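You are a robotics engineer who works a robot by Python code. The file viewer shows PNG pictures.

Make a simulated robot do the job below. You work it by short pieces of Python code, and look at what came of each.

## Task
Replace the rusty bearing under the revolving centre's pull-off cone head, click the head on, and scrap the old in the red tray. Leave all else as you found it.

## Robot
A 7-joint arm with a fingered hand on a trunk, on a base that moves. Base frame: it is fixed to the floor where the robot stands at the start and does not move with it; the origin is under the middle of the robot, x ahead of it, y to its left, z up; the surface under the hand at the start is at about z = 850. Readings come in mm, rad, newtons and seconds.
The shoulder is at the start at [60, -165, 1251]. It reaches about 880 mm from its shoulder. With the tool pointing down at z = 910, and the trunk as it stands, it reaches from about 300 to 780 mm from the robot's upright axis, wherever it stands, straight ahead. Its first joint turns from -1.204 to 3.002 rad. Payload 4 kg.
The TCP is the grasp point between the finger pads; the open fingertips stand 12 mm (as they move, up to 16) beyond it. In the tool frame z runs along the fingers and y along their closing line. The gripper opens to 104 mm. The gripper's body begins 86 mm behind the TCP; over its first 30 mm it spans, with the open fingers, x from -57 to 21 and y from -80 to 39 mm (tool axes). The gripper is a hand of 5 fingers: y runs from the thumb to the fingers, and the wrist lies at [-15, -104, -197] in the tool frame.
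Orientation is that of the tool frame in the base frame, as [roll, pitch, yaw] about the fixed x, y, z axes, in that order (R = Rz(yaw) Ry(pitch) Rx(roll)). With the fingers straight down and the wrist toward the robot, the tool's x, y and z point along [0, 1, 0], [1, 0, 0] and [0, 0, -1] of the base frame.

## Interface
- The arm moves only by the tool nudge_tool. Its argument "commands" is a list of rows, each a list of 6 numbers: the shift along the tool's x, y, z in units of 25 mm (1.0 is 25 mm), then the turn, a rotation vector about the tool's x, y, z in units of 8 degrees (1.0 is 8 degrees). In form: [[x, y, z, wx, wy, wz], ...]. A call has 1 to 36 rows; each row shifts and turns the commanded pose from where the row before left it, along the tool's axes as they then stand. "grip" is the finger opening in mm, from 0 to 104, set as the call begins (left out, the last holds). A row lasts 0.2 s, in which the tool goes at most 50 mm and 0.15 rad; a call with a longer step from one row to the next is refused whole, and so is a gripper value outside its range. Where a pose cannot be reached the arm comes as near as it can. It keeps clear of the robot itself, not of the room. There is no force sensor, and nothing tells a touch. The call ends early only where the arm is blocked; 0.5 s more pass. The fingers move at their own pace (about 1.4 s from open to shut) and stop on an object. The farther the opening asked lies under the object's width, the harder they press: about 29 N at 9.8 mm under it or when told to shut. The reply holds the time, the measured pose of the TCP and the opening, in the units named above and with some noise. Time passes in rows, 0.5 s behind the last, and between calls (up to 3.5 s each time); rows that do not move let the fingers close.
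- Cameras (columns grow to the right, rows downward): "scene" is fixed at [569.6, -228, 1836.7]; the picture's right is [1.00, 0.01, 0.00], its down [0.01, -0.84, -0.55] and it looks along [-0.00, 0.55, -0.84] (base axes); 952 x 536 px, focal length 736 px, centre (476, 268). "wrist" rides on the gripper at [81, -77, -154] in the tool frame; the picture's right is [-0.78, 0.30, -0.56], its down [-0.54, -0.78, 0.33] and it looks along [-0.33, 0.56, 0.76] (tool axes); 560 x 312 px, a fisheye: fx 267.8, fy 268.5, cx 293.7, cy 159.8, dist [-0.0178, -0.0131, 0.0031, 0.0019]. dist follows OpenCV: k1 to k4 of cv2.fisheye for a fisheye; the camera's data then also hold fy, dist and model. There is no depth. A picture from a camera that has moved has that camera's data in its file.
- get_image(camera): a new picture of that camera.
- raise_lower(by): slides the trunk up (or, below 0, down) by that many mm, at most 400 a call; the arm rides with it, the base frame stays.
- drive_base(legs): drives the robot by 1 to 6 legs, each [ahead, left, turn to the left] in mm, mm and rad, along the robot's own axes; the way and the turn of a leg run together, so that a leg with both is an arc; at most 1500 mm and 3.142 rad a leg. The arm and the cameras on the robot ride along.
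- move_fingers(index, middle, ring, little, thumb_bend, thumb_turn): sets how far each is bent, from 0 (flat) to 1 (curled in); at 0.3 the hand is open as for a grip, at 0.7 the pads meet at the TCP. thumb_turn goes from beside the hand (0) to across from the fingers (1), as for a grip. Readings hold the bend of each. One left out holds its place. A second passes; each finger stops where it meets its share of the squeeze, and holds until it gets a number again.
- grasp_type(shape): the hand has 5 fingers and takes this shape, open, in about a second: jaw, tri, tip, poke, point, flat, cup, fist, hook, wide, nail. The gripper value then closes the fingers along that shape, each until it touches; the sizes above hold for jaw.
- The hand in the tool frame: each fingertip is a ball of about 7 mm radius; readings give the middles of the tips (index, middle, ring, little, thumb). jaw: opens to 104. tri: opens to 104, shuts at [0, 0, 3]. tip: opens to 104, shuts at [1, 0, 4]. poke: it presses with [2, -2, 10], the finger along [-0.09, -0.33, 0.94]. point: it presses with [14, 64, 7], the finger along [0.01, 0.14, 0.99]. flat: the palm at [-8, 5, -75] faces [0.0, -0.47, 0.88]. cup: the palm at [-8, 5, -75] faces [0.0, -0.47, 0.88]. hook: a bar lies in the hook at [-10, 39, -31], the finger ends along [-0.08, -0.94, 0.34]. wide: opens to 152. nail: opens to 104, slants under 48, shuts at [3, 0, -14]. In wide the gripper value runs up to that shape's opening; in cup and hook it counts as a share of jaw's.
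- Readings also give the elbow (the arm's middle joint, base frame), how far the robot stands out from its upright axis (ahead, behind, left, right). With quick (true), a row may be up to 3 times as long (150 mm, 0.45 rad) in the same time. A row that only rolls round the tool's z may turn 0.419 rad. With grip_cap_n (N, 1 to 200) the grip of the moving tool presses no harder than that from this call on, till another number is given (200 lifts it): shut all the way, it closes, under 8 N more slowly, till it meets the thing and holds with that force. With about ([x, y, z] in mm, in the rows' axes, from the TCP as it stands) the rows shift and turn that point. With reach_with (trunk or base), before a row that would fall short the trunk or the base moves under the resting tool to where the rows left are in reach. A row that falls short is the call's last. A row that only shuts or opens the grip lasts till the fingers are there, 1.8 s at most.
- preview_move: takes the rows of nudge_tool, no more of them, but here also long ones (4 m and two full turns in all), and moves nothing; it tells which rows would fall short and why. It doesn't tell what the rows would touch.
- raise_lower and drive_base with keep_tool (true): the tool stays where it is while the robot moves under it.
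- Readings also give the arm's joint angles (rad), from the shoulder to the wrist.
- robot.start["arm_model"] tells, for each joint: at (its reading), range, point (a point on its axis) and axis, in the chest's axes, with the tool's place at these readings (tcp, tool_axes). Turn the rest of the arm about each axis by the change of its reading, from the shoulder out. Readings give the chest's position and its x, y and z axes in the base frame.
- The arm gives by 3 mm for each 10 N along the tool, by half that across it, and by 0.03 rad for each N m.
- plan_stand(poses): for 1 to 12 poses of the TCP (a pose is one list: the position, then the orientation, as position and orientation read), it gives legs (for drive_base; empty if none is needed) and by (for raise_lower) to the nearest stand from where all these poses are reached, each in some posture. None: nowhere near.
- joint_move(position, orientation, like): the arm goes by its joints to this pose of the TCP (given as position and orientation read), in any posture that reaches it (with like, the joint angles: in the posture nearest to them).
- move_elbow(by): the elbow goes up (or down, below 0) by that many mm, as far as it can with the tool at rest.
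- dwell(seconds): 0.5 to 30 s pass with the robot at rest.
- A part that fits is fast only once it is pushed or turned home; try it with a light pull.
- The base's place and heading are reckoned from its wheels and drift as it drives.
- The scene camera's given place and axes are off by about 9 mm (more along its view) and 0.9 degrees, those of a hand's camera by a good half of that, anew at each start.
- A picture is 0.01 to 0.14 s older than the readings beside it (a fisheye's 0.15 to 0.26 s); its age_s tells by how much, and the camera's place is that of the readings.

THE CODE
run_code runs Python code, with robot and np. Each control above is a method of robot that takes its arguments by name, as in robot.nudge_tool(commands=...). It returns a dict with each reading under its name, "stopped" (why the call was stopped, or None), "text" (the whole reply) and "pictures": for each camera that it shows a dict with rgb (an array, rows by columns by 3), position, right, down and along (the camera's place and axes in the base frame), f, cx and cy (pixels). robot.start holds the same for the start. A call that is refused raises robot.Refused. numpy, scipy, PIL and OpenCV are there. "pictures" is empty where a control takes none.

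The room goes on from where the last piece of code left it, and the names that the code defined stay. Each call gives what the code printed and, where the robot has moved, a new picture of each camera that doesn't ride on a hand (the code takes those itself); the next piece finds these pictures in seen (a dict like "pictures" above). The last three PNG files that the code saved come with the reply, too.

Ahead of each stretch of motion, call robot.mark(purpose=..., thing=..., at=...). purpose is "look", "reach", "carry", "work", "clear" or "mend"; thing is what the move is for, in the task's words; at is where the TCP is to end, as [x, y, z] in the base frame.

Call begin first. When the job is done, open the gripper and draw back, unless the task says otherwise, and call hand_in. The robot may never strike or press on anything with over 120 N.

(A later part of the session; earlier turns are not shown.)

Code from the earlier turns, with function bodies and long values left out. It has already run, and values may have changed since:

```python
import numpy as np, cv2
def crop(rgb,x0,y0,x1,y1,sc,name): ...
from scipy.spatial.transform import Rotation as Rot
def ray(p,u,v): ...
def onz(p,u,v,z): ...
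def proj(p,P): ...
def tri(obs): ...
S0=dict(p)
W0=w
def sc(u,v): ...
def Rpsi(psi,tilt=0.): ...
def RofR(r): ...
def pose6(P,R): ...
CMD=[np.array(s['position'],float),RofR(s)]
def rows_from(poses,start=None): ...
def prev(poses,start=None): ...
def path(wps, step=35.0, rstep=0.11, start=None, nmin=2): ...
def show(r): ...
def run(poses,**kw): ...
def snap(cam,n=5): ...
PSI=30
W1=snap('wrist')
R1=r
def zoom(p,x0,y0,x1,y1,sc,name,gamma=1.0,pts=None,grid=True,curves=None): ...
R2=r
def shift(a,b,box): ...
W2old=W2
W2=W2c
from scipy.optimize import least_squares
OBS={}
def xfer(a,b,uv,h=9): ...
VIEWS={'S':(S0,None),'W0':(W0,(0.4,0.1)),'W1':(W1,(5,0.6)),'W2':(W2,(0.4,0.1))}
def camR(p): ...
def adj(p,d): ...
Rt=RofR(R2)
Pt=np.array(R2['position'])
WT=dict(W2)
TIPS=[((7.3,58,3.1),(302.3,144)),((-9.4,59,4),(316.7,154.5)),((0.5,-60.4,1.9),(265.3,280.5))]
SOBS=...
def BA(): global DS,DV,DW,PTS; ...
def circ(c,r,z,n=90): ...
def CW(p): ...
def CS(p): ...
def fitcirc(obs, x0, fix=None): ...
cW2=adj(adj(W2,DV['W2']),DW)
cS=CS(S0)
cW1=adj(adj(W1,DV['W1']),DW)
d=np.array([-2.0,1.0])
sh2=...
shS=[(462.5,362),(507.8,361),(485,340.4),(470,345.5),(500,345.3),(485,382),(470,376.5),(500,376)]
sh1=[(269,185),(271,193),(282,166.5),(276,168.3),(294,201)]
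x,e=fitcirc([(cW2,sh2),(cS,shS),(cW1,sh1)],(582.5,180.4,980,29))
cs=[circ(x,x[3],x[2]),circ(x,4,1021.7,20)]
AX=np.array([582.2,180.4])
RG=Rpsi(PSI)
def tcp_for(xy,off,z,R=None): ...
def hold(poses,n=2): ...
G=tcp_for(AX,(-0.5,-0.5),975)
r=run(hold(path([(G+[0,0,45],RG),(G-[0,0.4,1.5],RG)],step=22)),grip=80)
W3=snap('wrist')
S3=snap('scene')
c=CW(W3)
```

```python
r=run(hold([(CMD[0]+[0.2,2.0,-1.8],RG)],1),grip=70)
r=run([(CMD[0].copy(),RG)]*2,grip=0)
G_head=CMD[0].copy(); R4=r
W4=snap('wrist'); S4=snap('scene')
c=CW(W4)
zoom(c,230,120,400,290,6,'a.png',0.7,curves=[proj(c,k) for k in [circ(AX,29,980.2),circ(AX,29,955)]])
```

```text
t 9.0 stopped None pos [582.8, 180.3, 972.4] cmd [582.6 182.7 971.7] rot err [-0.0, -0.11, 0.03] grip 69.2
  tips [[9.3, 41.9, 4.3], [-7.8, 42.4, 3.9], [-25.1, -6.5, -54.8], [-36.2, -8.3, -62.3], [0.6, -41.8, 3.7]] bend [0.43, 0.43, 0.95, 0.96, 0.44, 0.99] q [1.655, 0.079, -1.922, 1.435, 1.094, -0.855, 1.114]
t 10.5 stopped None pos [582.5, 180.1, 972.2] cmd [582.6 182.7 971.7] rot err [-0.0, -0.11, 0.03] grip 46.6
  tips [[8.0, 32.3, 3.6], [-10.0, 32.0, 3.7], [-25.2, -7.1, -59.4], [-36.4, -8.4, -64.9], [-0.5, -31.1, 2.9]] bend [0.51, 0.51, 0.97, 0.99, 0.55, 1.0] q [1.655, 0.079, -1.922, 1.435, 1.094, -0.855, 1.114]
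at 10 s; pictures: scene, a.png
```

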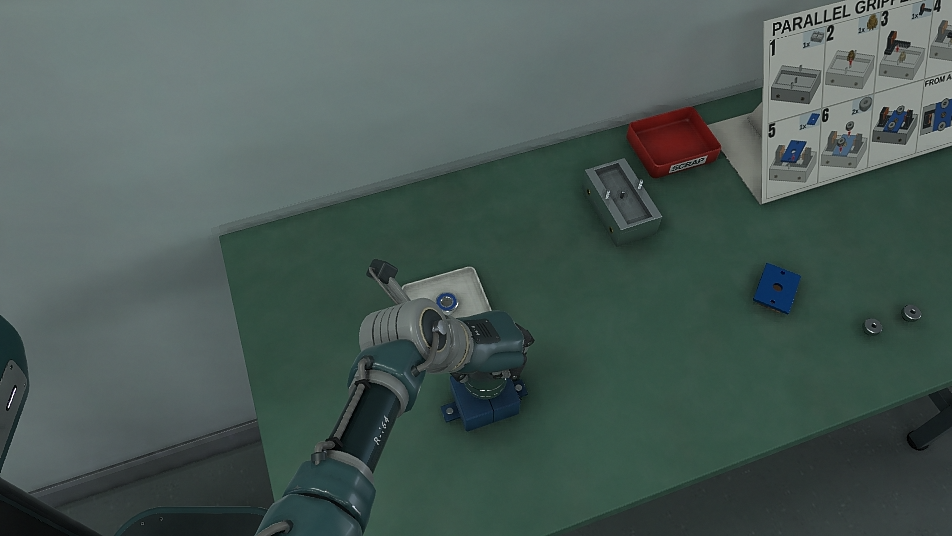

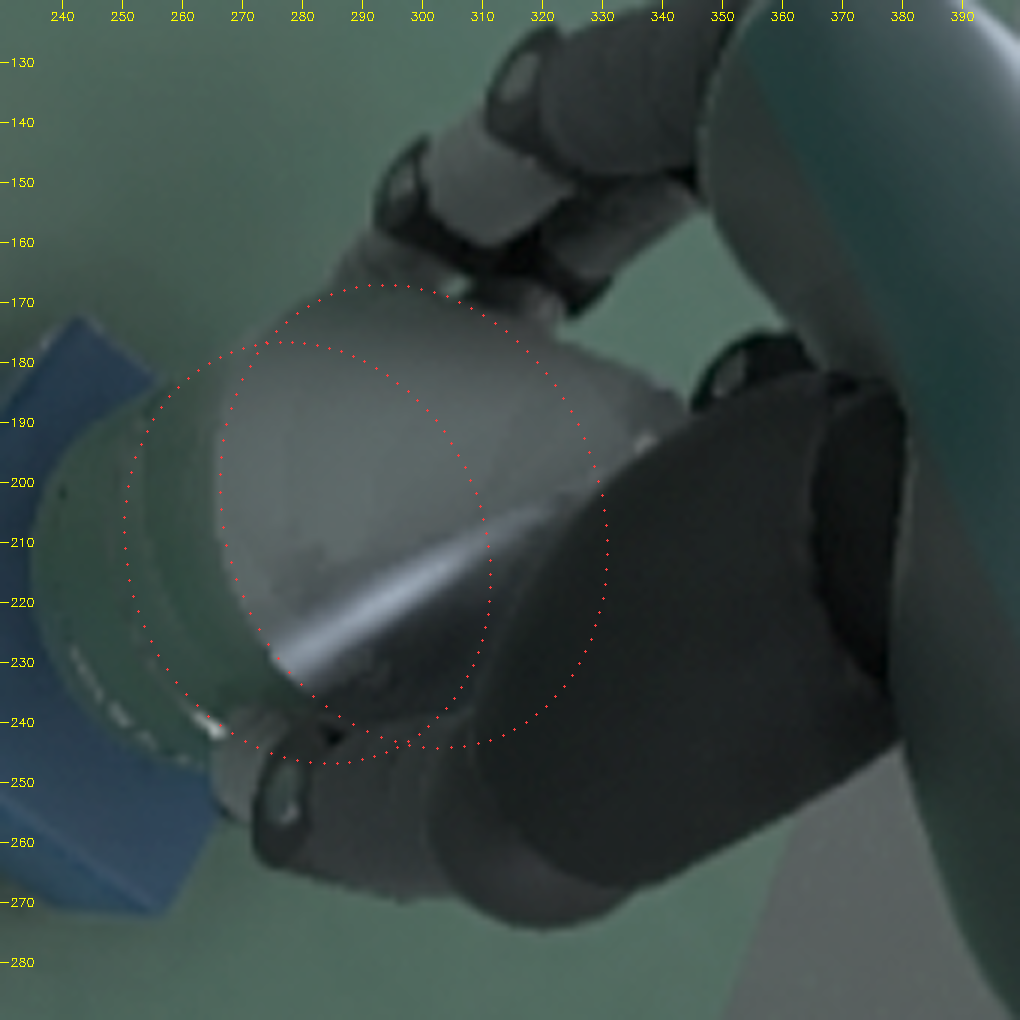

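```python
robot.mark(purpose='work',thing='cone head',at=(G_head+[0,0,26]).tolist())
dz=np.cumsum([2.5,2.5,3,3,3,4,4,4])
r=run(hold([(G_head+[0,0,d],RG) for d in dz],1))
W5=snap('wrist'); S5=snap('scene'); R5=r
c=CW(W5)
zoom(c,200,120,380,290,6,'a.png',0.7,curves=[proj(c,k) for k in [circ(AX,29,980.2+26),circ(AX,29,955)]])
zoom(S5,420,290,550,440,7,'b.png',0.6)
```

```text
t 12.5 stopped None pos [583.3, 180.3, 995.0] cmd [582.6 182.7 997.7] rot err [-0.1, -0.16, -0.14] grip 40.5
  tips [[10.1, 30.5, 3.8], [-8.7, 30.3, 4.0], [-25.1, -5.2, -65.2], [-37.6, -4.1, -69.7], [-2.1, -32.6, 3.8]] bend [0.51, 0.53, 1.0, 1.0, 0.58, 1.0] q [1.693, 0.086, -1.904, 1.45, 1.133, -0.88, 1.096]
at 13 s; pictures: scene, a.png, b.png
```

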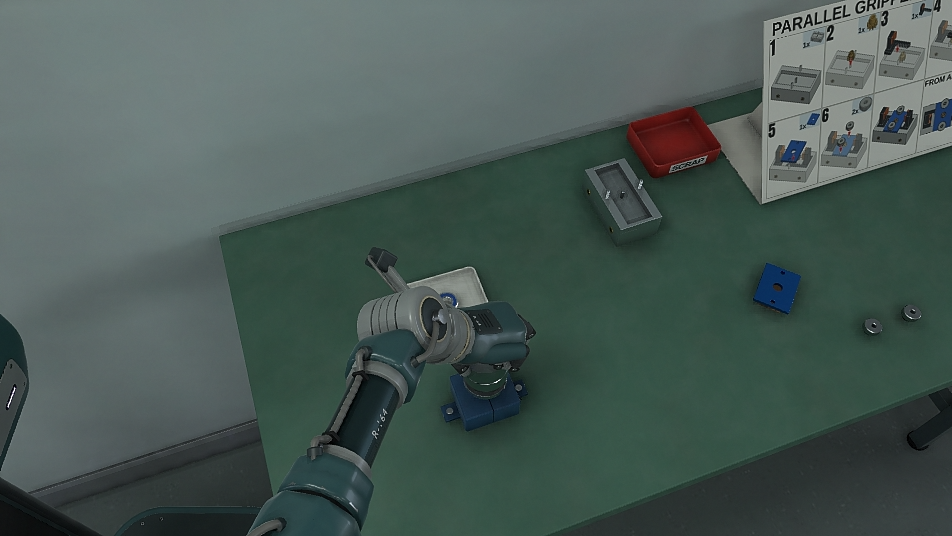

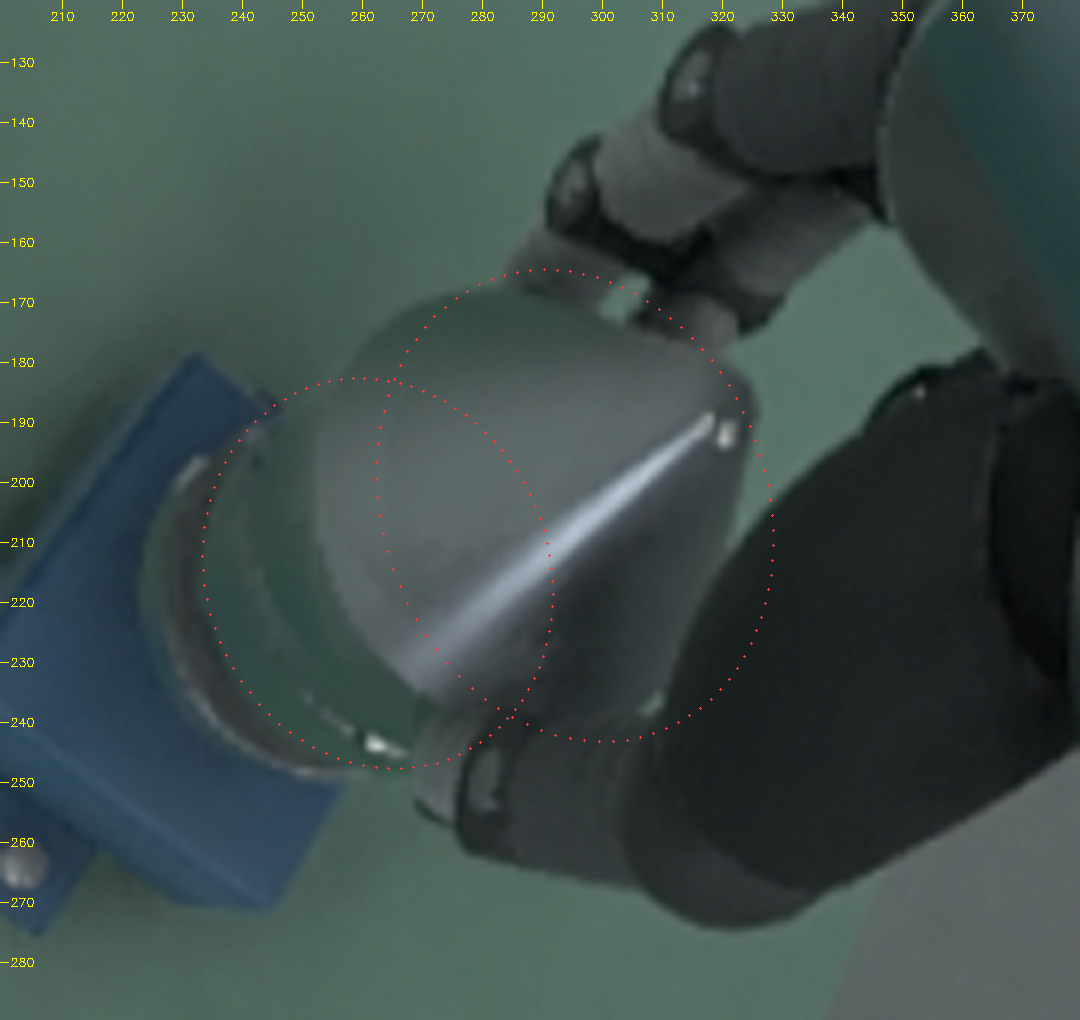

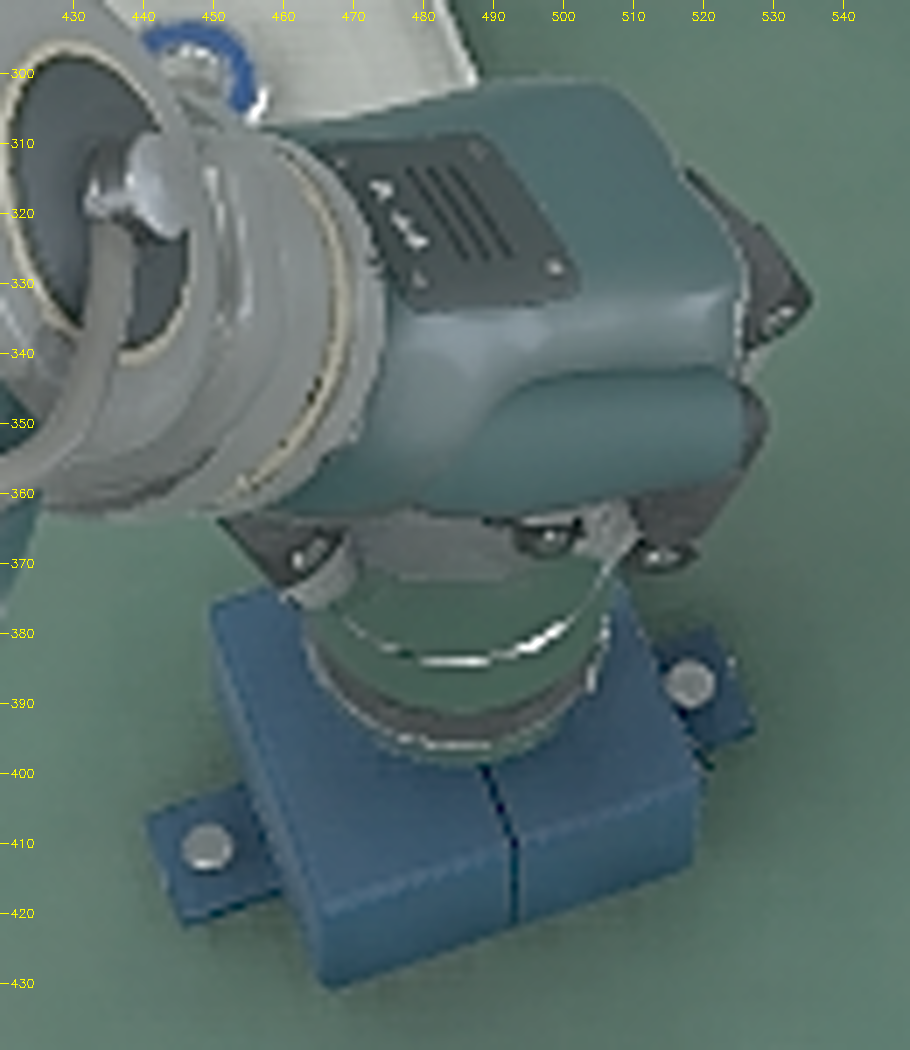

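```python
zoom(W5,215,155,335,260,10,'a.png',0.6)
zoom(S5,450,350,525,410,14,'b.png',0.6)
```

```text
at 13 s; pictures: a.png, b.png
```

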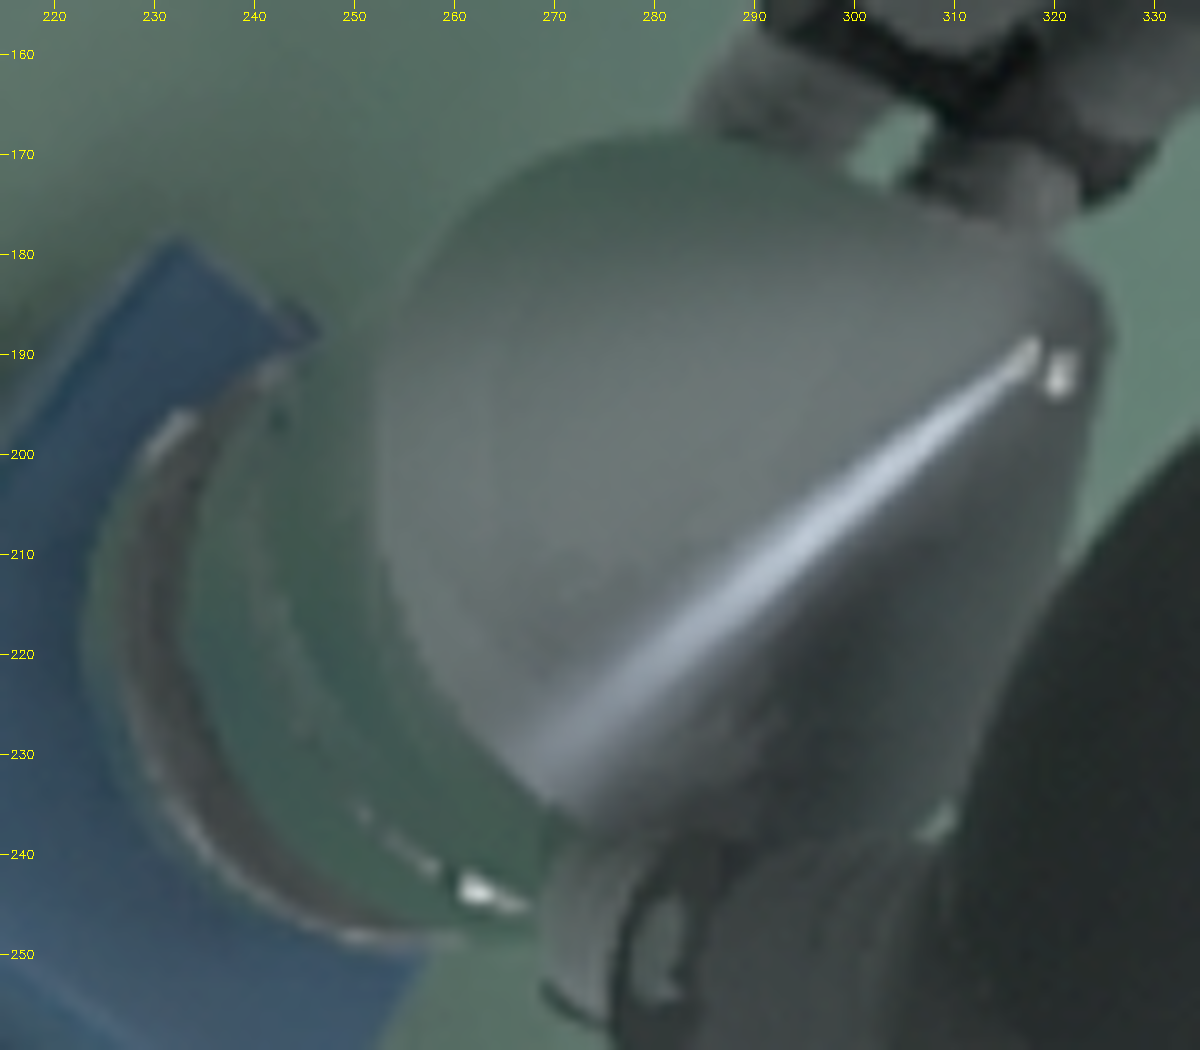

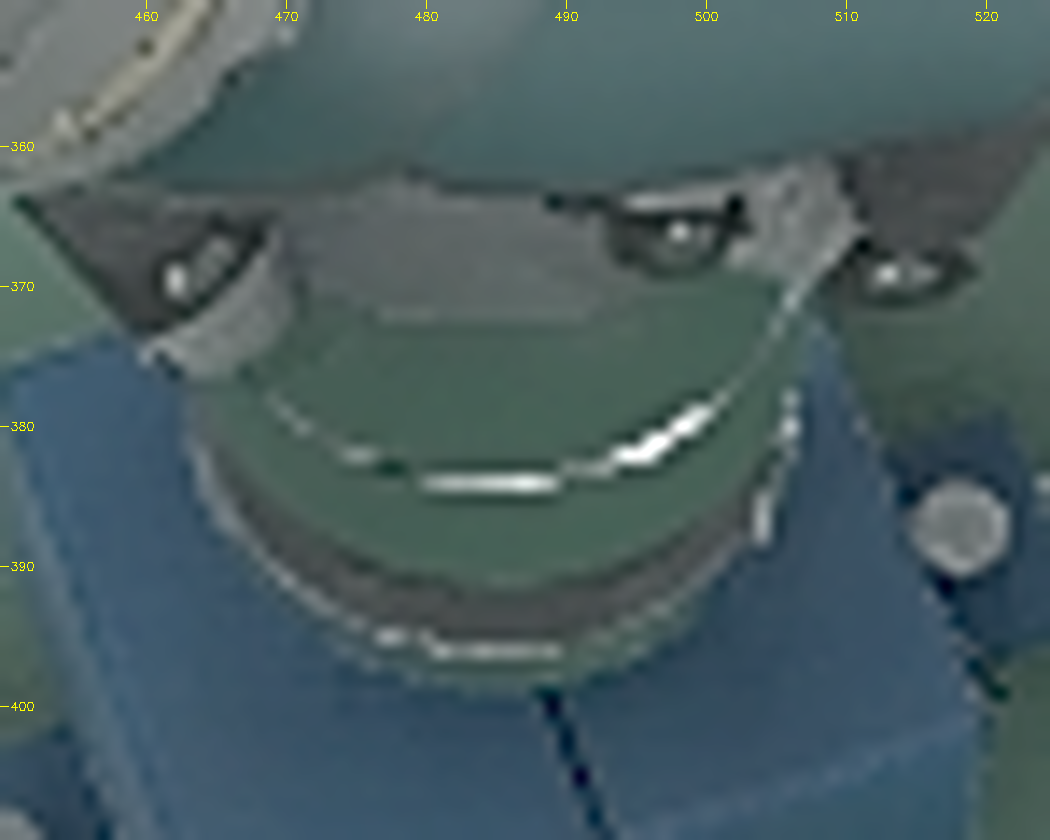

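```python
def axisof(tx,ty): 
    a=np.array([np.tan(np.radians(tx)),np.tan(np.radians(ty)),1.]); return a/np.linalg.norm(a)
def circ3(C,a,h,r,n=90):
    e1=np.cross([0,1,0],a);e1/=np.linalg.norm(e1);e2=np.cross(a,e1);t=np.linspace(0,2*np.pi,n,endpoint=False)
    return C+a*h+r*(np.outer(np.cos(t),e1)+np.outer(np.sin(t),e2))
def fitbody(obs,x0,prior=None):
    # obs: (cam,h,r,[uv]) ; r=0: a point on the axis
    def res(x):
        C=x[:3];a=axisof(*x[3:5]);out=[]
        for p,h,r,uvs in obs:
            for uv in uvs:
                o,d=ray(p,*uv);Q=C+a*h
                if r==0: out+=list((proj(p,Q)[0]-uv))
                else:
                    P=o+d*((Q-o)@a)/(d@a); out.append(np.linalg.norm(P-Q)-r)
        if prior is not None: out+=list((x-prior[0])/prior[1])
        return out
    so=least_squares(res,x0); return so.x,np.round(so.fun,1)
c5=CW(W5);s5=CS(S5)
x,e=fitbody([(c5,0,29,[(252.2,200),(252.8,212),(257,223),(265,232),(270,235.3),(256,183),(263,173.5),(272,168.7),(281,167.6)]),
 (c5,41.7,0,[(321,187.3)]),(c5,-44.5,29,[(233,215),(235,226),(240,235),(248,242.5),(255,246.3),(234.5,203)]),
 (s5,-44.5,29,[(485,391.5),(475,389.5),(495,389.3),(468,384.7),(501,385.3)]),(s5,0,29,[(484,372.8),(475,371.3),(494,371)])],[582,180,995,0,0])
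print(x,e)
a=axisof(*x[3:5])
zoom(c5,215,155,335,260,10,'a.png',0.6,curves=[proj(c5,circ3(x[:3],a,h,r)) for h,r in[(0,29),(-25,29),(-44.5,29),(41.7,4)]]+[proj(c5,circ(AX,29,935.5))])
Pt=np.array(R5['position']);Rt=RofR(R5)
for t in np.array(R5['fingertips'])[[0,1,4]]:
    P=Pt+Rt@t; h=(P-x[:3])@a; print(P,'h',h.round(1),'r',np.linalg.norm(P-x[:3]-a*h).round(1))
print('in tool',Rt.T@(x[:3]-Pt),Rt.T@a*100)
```

```text
[580.6 182.4 997.5  -2.6   5.5] [-0.4  0.4  0.7  0.1 -0.4 -0.1  0.4  0.3  0.  -0.7 -0.6  0.3  0.3 -0.
 -0.5 -0.7  0.7  0.8  0.7  0.6  0.6  0.4 -0.9 -1.  -0.4]
[604.7 204.2 991.2] h -5.3 r 32.8
[613.9 187.8 991.1] h -7.4 r 33.6
[556.1 162.2 991.2] h -7.2 r 31.5
in tool [ 3.2 -1.3 -2.6] [ 10.2   1.  -99.5]
at 13 s; pictures: a.png
```

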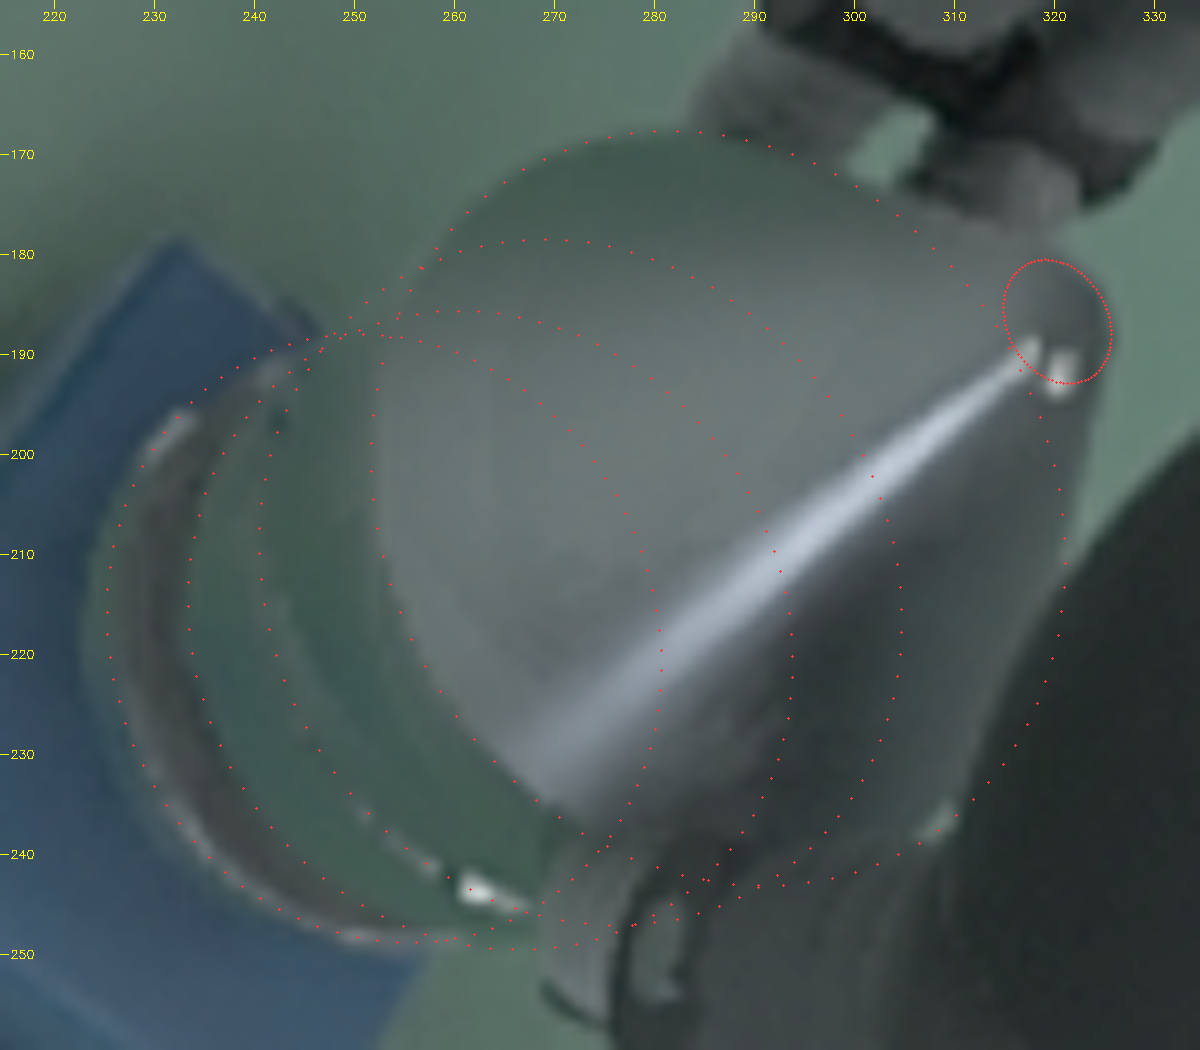

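```python
r=robot.dwell(seconds=1.0); show(r); R6=r
W6=snap('wrist'); S6=snap('scene')
print(shift(W5,W6,(305,178,330,200)),shift(W5,W6,(245,165,285,235)),shift(W5,W6,(190,250,215,278)))
c6=CW(W6)
zoom(c6,215,155,335,260,10,'a.png',0.6,curves=[proj(c6,circ3(x[:3],a,h,r)) for h,r in[(0,29),(-44.5,29),(41.7,4)]])
```

```text
t 13.7 stopped None pos [583.6, 180.1, 995.2] cmd [582.6 182.7 997.7] rot err [-0.2, -0.22, -0.08] grip 40.8
  tips [[9.5, 31.3, 4.1], [-9.2, 29.0, 3.7], [-25.1, -5.2, -65.2], [-37.6, -4.1, -69.7], [-0.4, -32.3, 3.2]] bend [0.51, 0.53, 1.0, 1.0, 0.58, 1.0] q [1.693, 0.086, -1.904, 1.45, 1.133, -0.88, 1.094]
[-0.5099999904632568, -0.3499999940395355] [-0.550000011920929, -0.27000001072883606] [-0.5, -0.25]
at 14 s; pictures: scene, a.png
```

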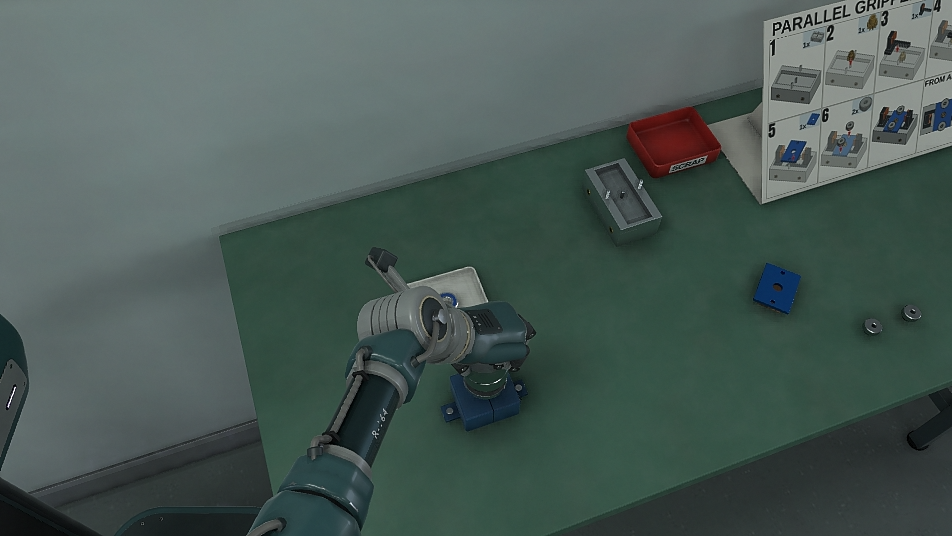

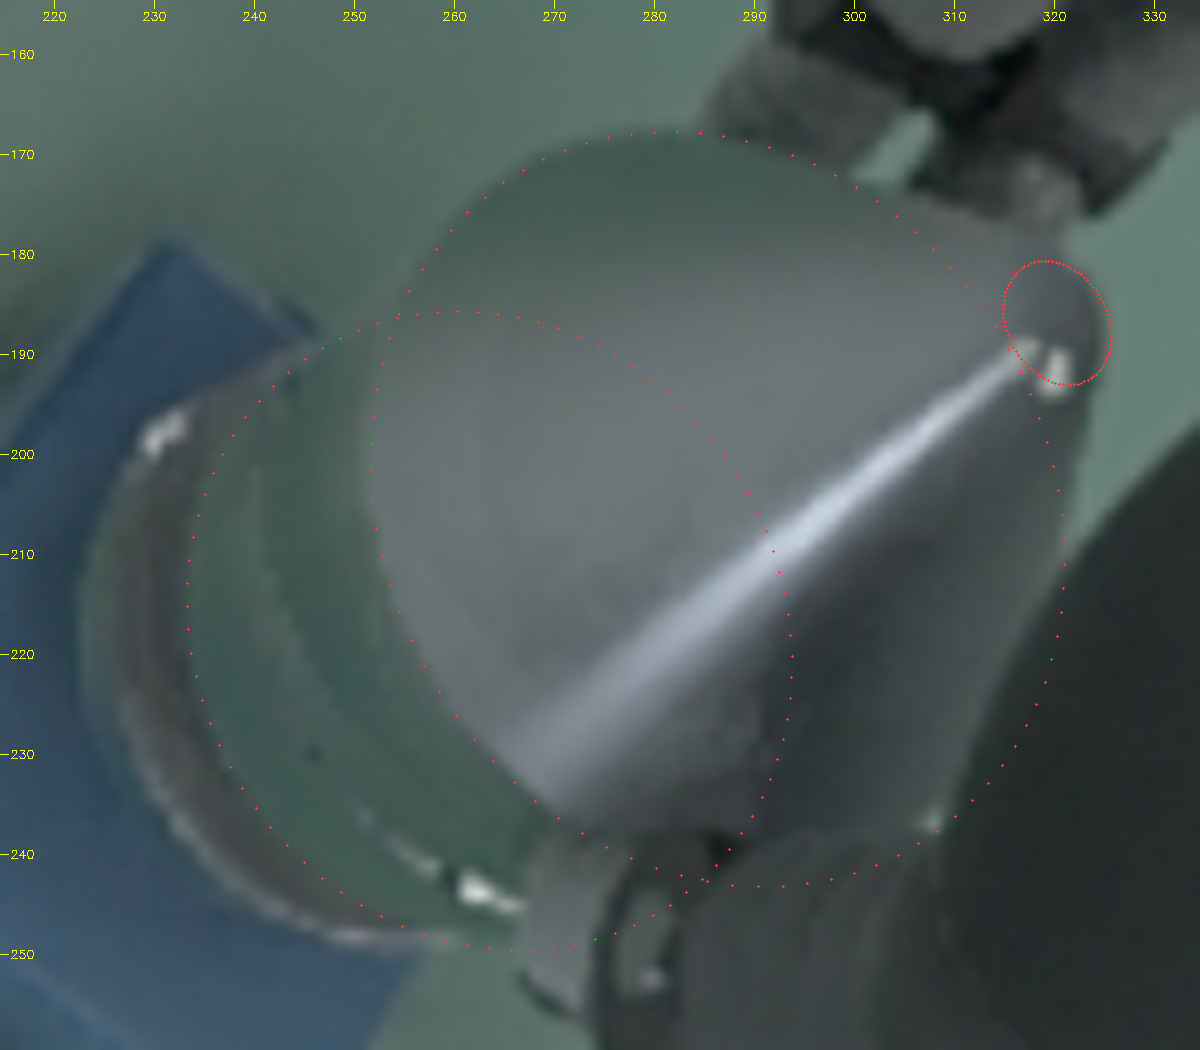

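```python
piv=x[:3]-a*35
k=np.cross(a,[0,0,1.]); ang=np.arcsin(np.linalg.norm(k))*0.85; k/=np.linalg.norm(k)
P0,R0=CMD[0].copy(),CMD[1].copy()
poses=[]
for f,d in zip([.3,.65,1,1,1,1,1],[2,6,12,20,29,37,42]):
    Q=Rot.from_rotvec(k*ang*f).as_matrix(); poses.append((piv+Q@(P0-piv)+[0,0,d],Q@R0))
robot.mark(purpose='work',thing='cone head',at=poses[-1][0].tolist())
r=run(hold(poses,1)); R7=r
W7=snap('wrist'); S7=snap('scene')
zoom(W7,185,155,345,280,8,'a.png',0.6)
zoom(S7,440,325,535,425,10,'b.png',0.6)
```

```text
t 15.7 stopped None pos [583.8, 179.0, 1042.2] cmd [ 583.9  179.8 1039.8] rot err [-0.1, -0.12, -0.1] grip 41.0
  tips [[9.0, 32.3, 3.9], [-10.2, 28.4, 3.9], [-25.1, -5.2, -65.2], [-37.6, -4.1, -69.7], [1.4, -32.7, 2.3]] bend [0.51, 0.54, 1.0, 1.0, 0.55, 1.0] q [1.74, 0.145, -1.834, 1.47, 1.257, -0.867, 1.026]
at 16 s; pictures: scene, a.png, b.png
```

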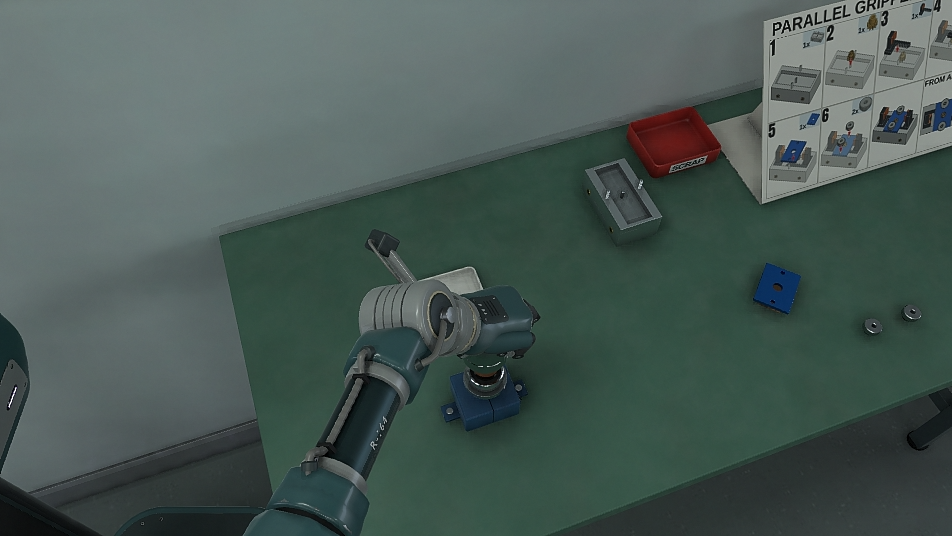

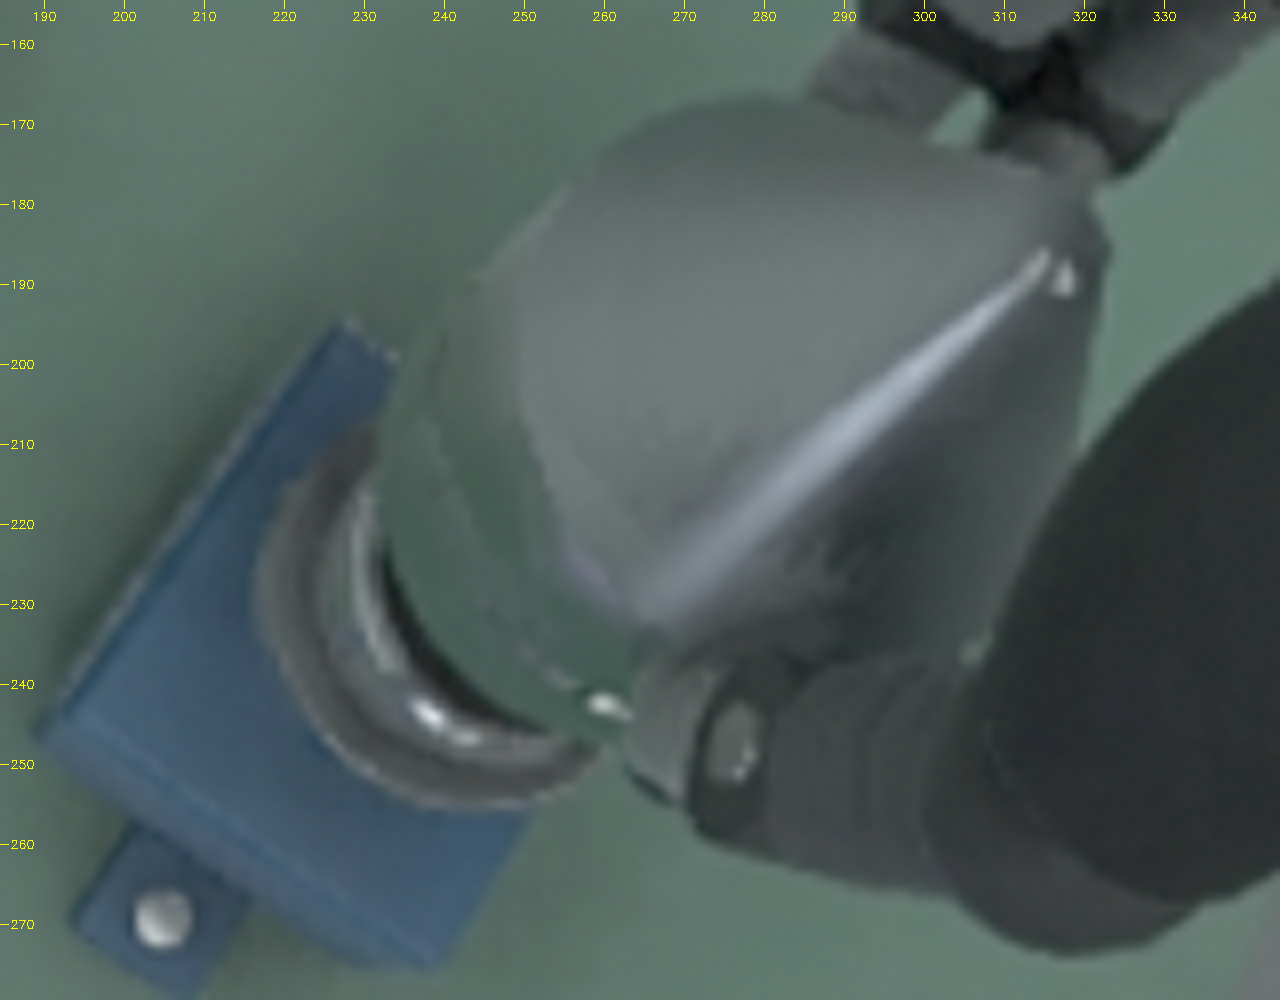

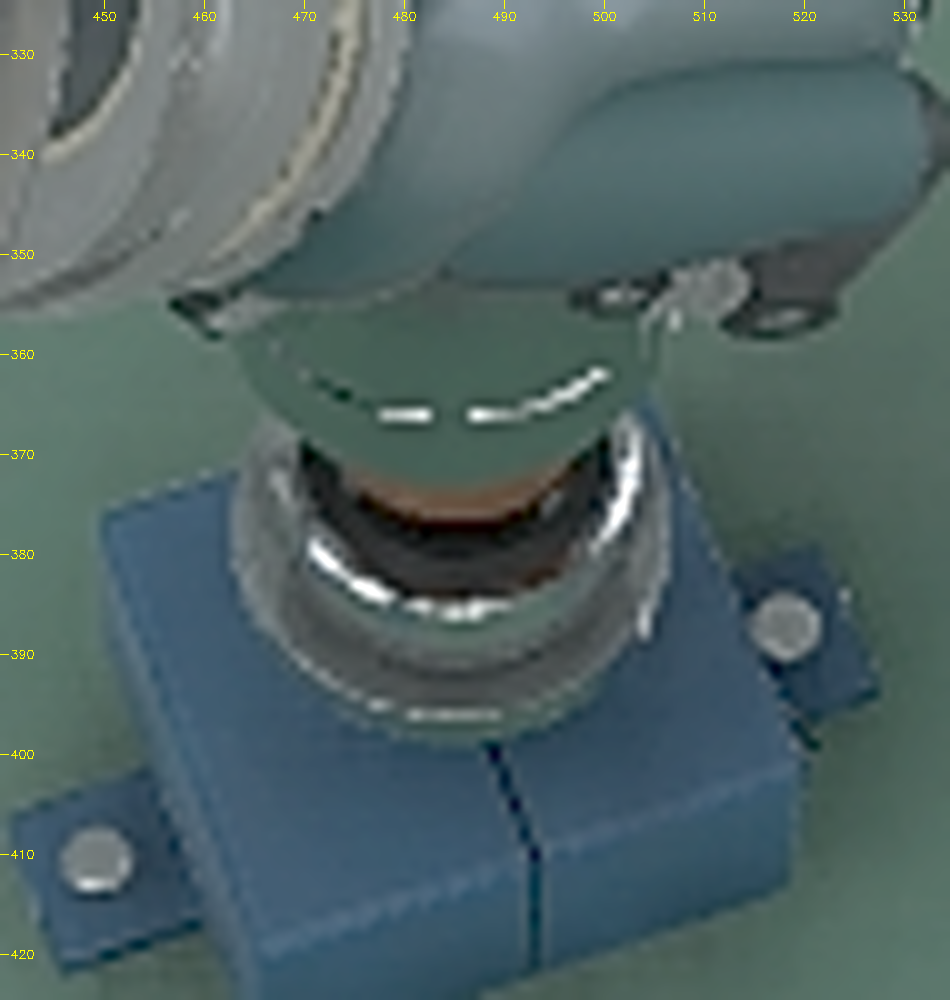

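```python
c7=CW(W7);s7=CS(S7)
x7,e=fitbody([(c7,0,29,[(249.3,200),(251,211),(255,222),(262,231),(266,233.7),(256,177),(263,170.7),(271,167.3),(279,166.2)]),
 (c7,41.7,0,[(318,184)]),(c7,-44.5,29,[(231.5,215),(233.5,226),(238,234.5),(246,242),(255,246)]),
 (s7,-44.5,29,[(485,373.2),(475,371),(495,371),(468,366),(501.5,366.5)])],[582,180,1040,0,0])
print(x7,e); a7=axisof(*x7[3:5])
Pt=np.array(R7['position']);Rt=RofR(R7)
for t in np.array(R7['fingertips'])[[0,1,4]]:
    P=Pt+Rt@t; h=(P-x7[:3])@a7; print(P,'h',h.round(1),'r',np.linalg.norm(P-x7[:3]-a7*h).round(1))
print('in tool',Rt.T@(x7[:3]-Pt),Rt.T@a7*100)
prev([([440,120,1060],CMD[1]),([440,120,892],CMD[1]),([640,290,960],RG),([640,290,860],RG)]);
```

```text
[ 580.5  185.4 1040.4    0.2    0.5] [ 0.   0.2  0.9  1.1  0.7  0.2  0.2  0.1  0.2 -1.2  0.8 -0.3  0.3  0.6
  0.4 -0.   0.3 -0.5  0.7 -1.2  0.8]
[ 607.2  203.2 1039.4] h -0.7 r 32.1
[ 613.4  184.7 1037.7] h -2.6 r 32.9
[ 554.7  164.1 1039.8] h -0.9 r 33.4
in tool [7.  0.3 2.5] [  9.2   1.6 -99.6]
would fall short: row 4 (row 4: joint 2 at its end (1 is at the shoulder); short by 6.0 mm and 0.0 rad; the last pose is in reach with the trunk moved by -50.0 mm; with reach_with the robot looks for a place from which the rows are in reach)
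fingertips at the last pose, as now bent (base frame): [[663.0, 312.0, 858.0], [670.0, 294.0, 858.0], [648.0, 264.0, 927.0], [654.0, 254.0, 932.0], [611.0, 273.0, 859.0]]
at 16 s; pictures: scene
```

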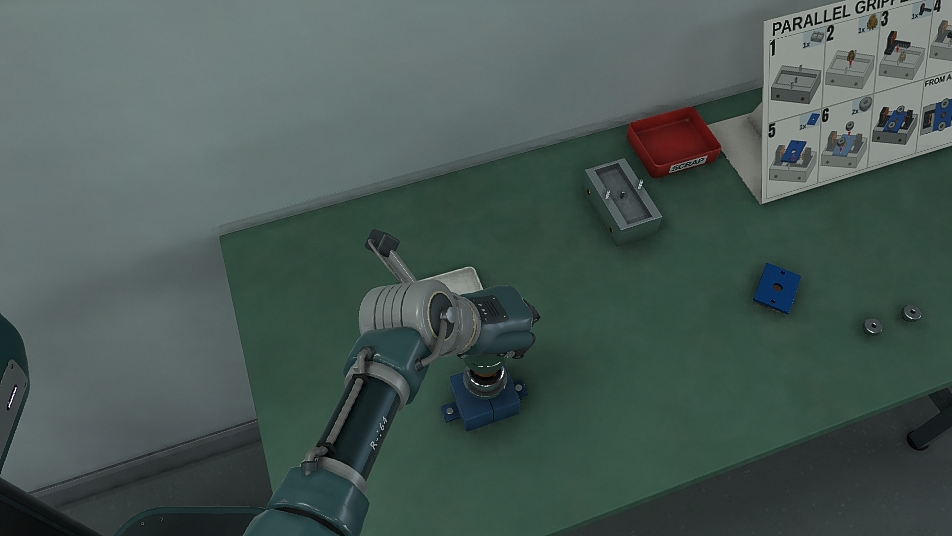

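```python
r=robot.dwell(seconds=1.0); show(r); R8=r
W8=snap('wrist'); S8=snap('scene')
print('tip',shift(W7,W8,(305,176,328,200)),'body',shift(W7,W8,(245,165,285,232)),'block',shift(W7,W8,(192,255,215,278)),'scene',shift(S7,S8,(470,358,502,369)))
zoom(W8,185,135,345,280,7,'a.png',0.6)
```

```text
t 16.7 stopped None pos [584.0, 178.7, 1042.0] cmd [ 583.9  179.8 1039.8] rot err [-0.1, -0.12, -0.1] grip 41.0
  tips [[9.0, 32.3, 3.9], [-10.2, 28.4, 3.9], [-25.1, -5.2, -65.2], [-37.6, -4.1, -69.7], [-0.4, -32.1, 2.5]] bend [0.51, 0.54, 1.0, 1.0, 0.55, 1.0] q [1.74, 0.145, -1.834, 1.47, 1.255, -0.866, 1.026]
Traceback (most recent call last):
  File "code20", line 4, in <module>
    print('tip',shift(W7,W8,(305,176,328,200)),'body',shift(W7,W8,(245,165,285,232)),'block',shift(W7,W8,(192,255,215,278)),'scene',shift(S7,S8,(470,358,502,369)))
                                                                                                                                    ~~~~~^^^^^^^^^^^^^^^^^^^^^^^^^
  File "code8", line 7, in shift
    M=np.eye(2,3,dtype=np.float32); cc,M=cv2.findTransformECC(A,B,M,cv2.MOTION_TRANSLATION,(3,100,1e-5),None,1); return M[:,2].round(2).tolist()
                                         ~~~~~~~~~~~~~~~~~~~~^^^^^^^^^^^^^^^^^^^^^^^^^^^^^^^^^^^^^^^^^^^^^^^^^^
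cv2.error: OpenCV(4.12.0) /io/opencv/modules/video/src/ecc.cpp:589: error: (-7:Iterations do not converge) The algorithm stopped before its convergence. The correlation is going to be minimized. Images may be uncorrelated or non-overlapped in function 'findTransformECC'
at 17 s; pictures: scene
```

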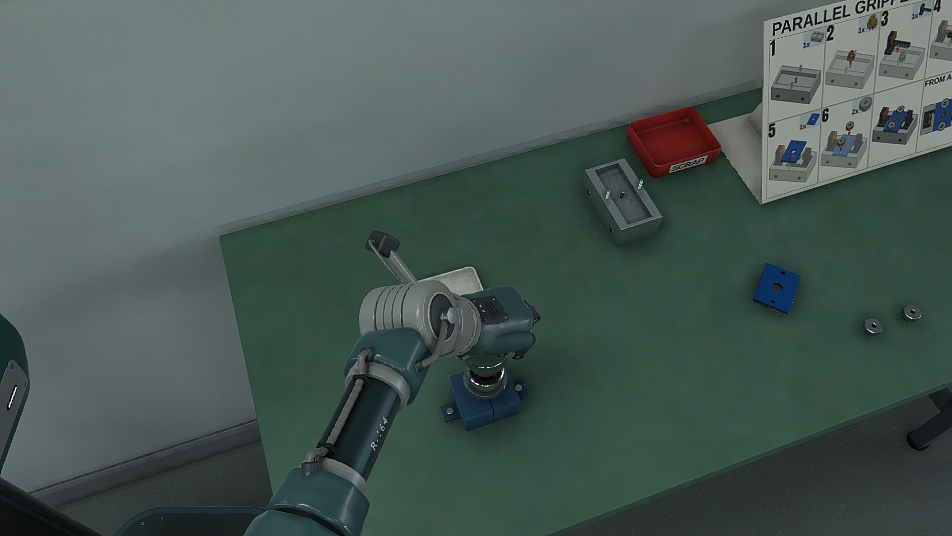

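```python
print('tip',shift(W7,W8,(305,176,328,200)),'body',shift(W7,W8,(245,165,285,232)),'block',shift(W7,W8,(192,255,215,278)))
zoom(W8,185,155,345,280,8,'a.png',0.6)
zoom(S8,440,325,535,425,10,'b.png',0.6)
```

```text
tip [0.3700000047683716, 0.7699999809265137] body [0.6800000071525574, 0.5099999904632568] block [-0.25999999046325684, -0.07999999821186066]
at 17 s; pictures: a.png, b.png
```

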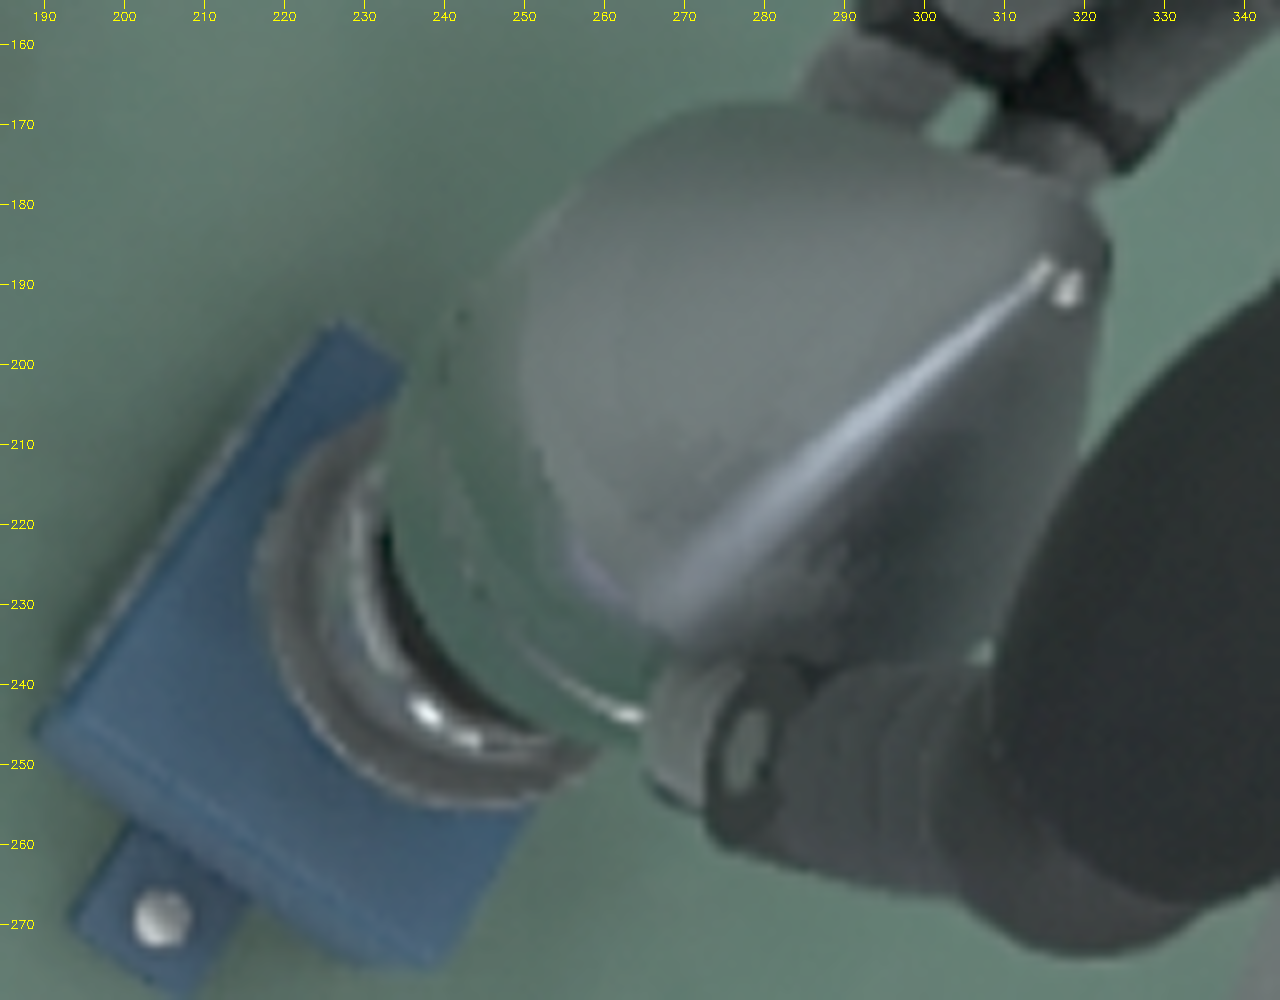

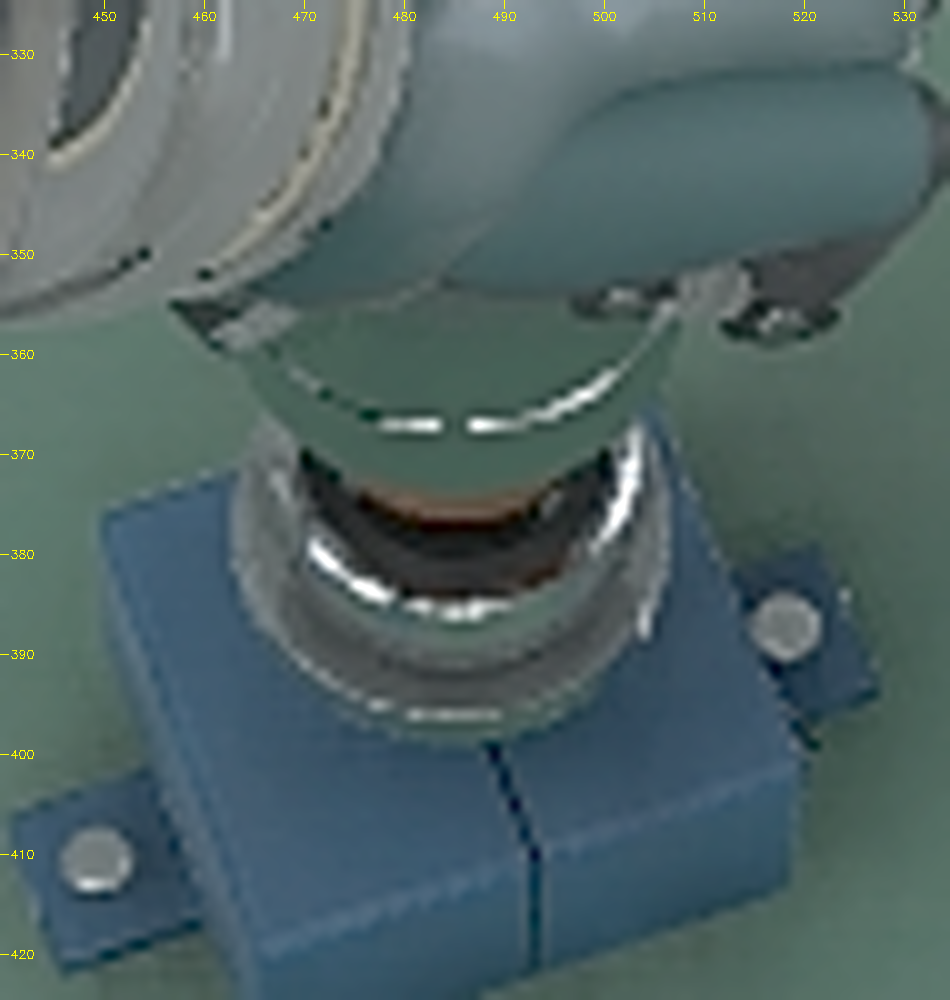

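```python
RH=CMD[1].copy(); P0=CMD[0].copy()
HP=np.array([445,112,893.])
robot.mark(purpose='carry',thing='cone head',at=HP.tolist())
ps=path([(P0+[-3,-1,18],RH),([520,150,1060],RH),([458,118,1000],RH),([445,112,930],RH),([445,112,904],RH)],step=30)
ps+=[(np.array([445,112,z],float),RH) for z in(899,895.5,892.5)]
r=run(hold(ps,2)); R9=r
W9=snap('wrist'); S9=snap('scene')
crop(W9['rgb'],0,0,560,312,2.5,'a.png')
zoom(W9,205,155,345,280,8,'b.png',0.6)
zoom(S9,435,335,535,435,10,'c.png',0.6)
```

```text
t 20.3 stopped None pos [445.3, 110.4, 895.6] cmd [445.  112.  892.5] rot err [-0.1, -0.12, -0.16] grip 41.0
  tips [[9.0, 32.3, 3.9], [-10.2, 28.4, 3.9], [-25.1, -5.2, -65.2], [-37.6, -4.1, -69.7], [-0.4, -32.1, 2.5]] bend [0.51, 0.54, 1.0, 1.0, 0.55, 1.0] q [1.518, 0.339, -2.023, 1.983, 0.597, -0.953, 1.583]
at 20 s; pictures: scene, a.png, b.png, c.png
```

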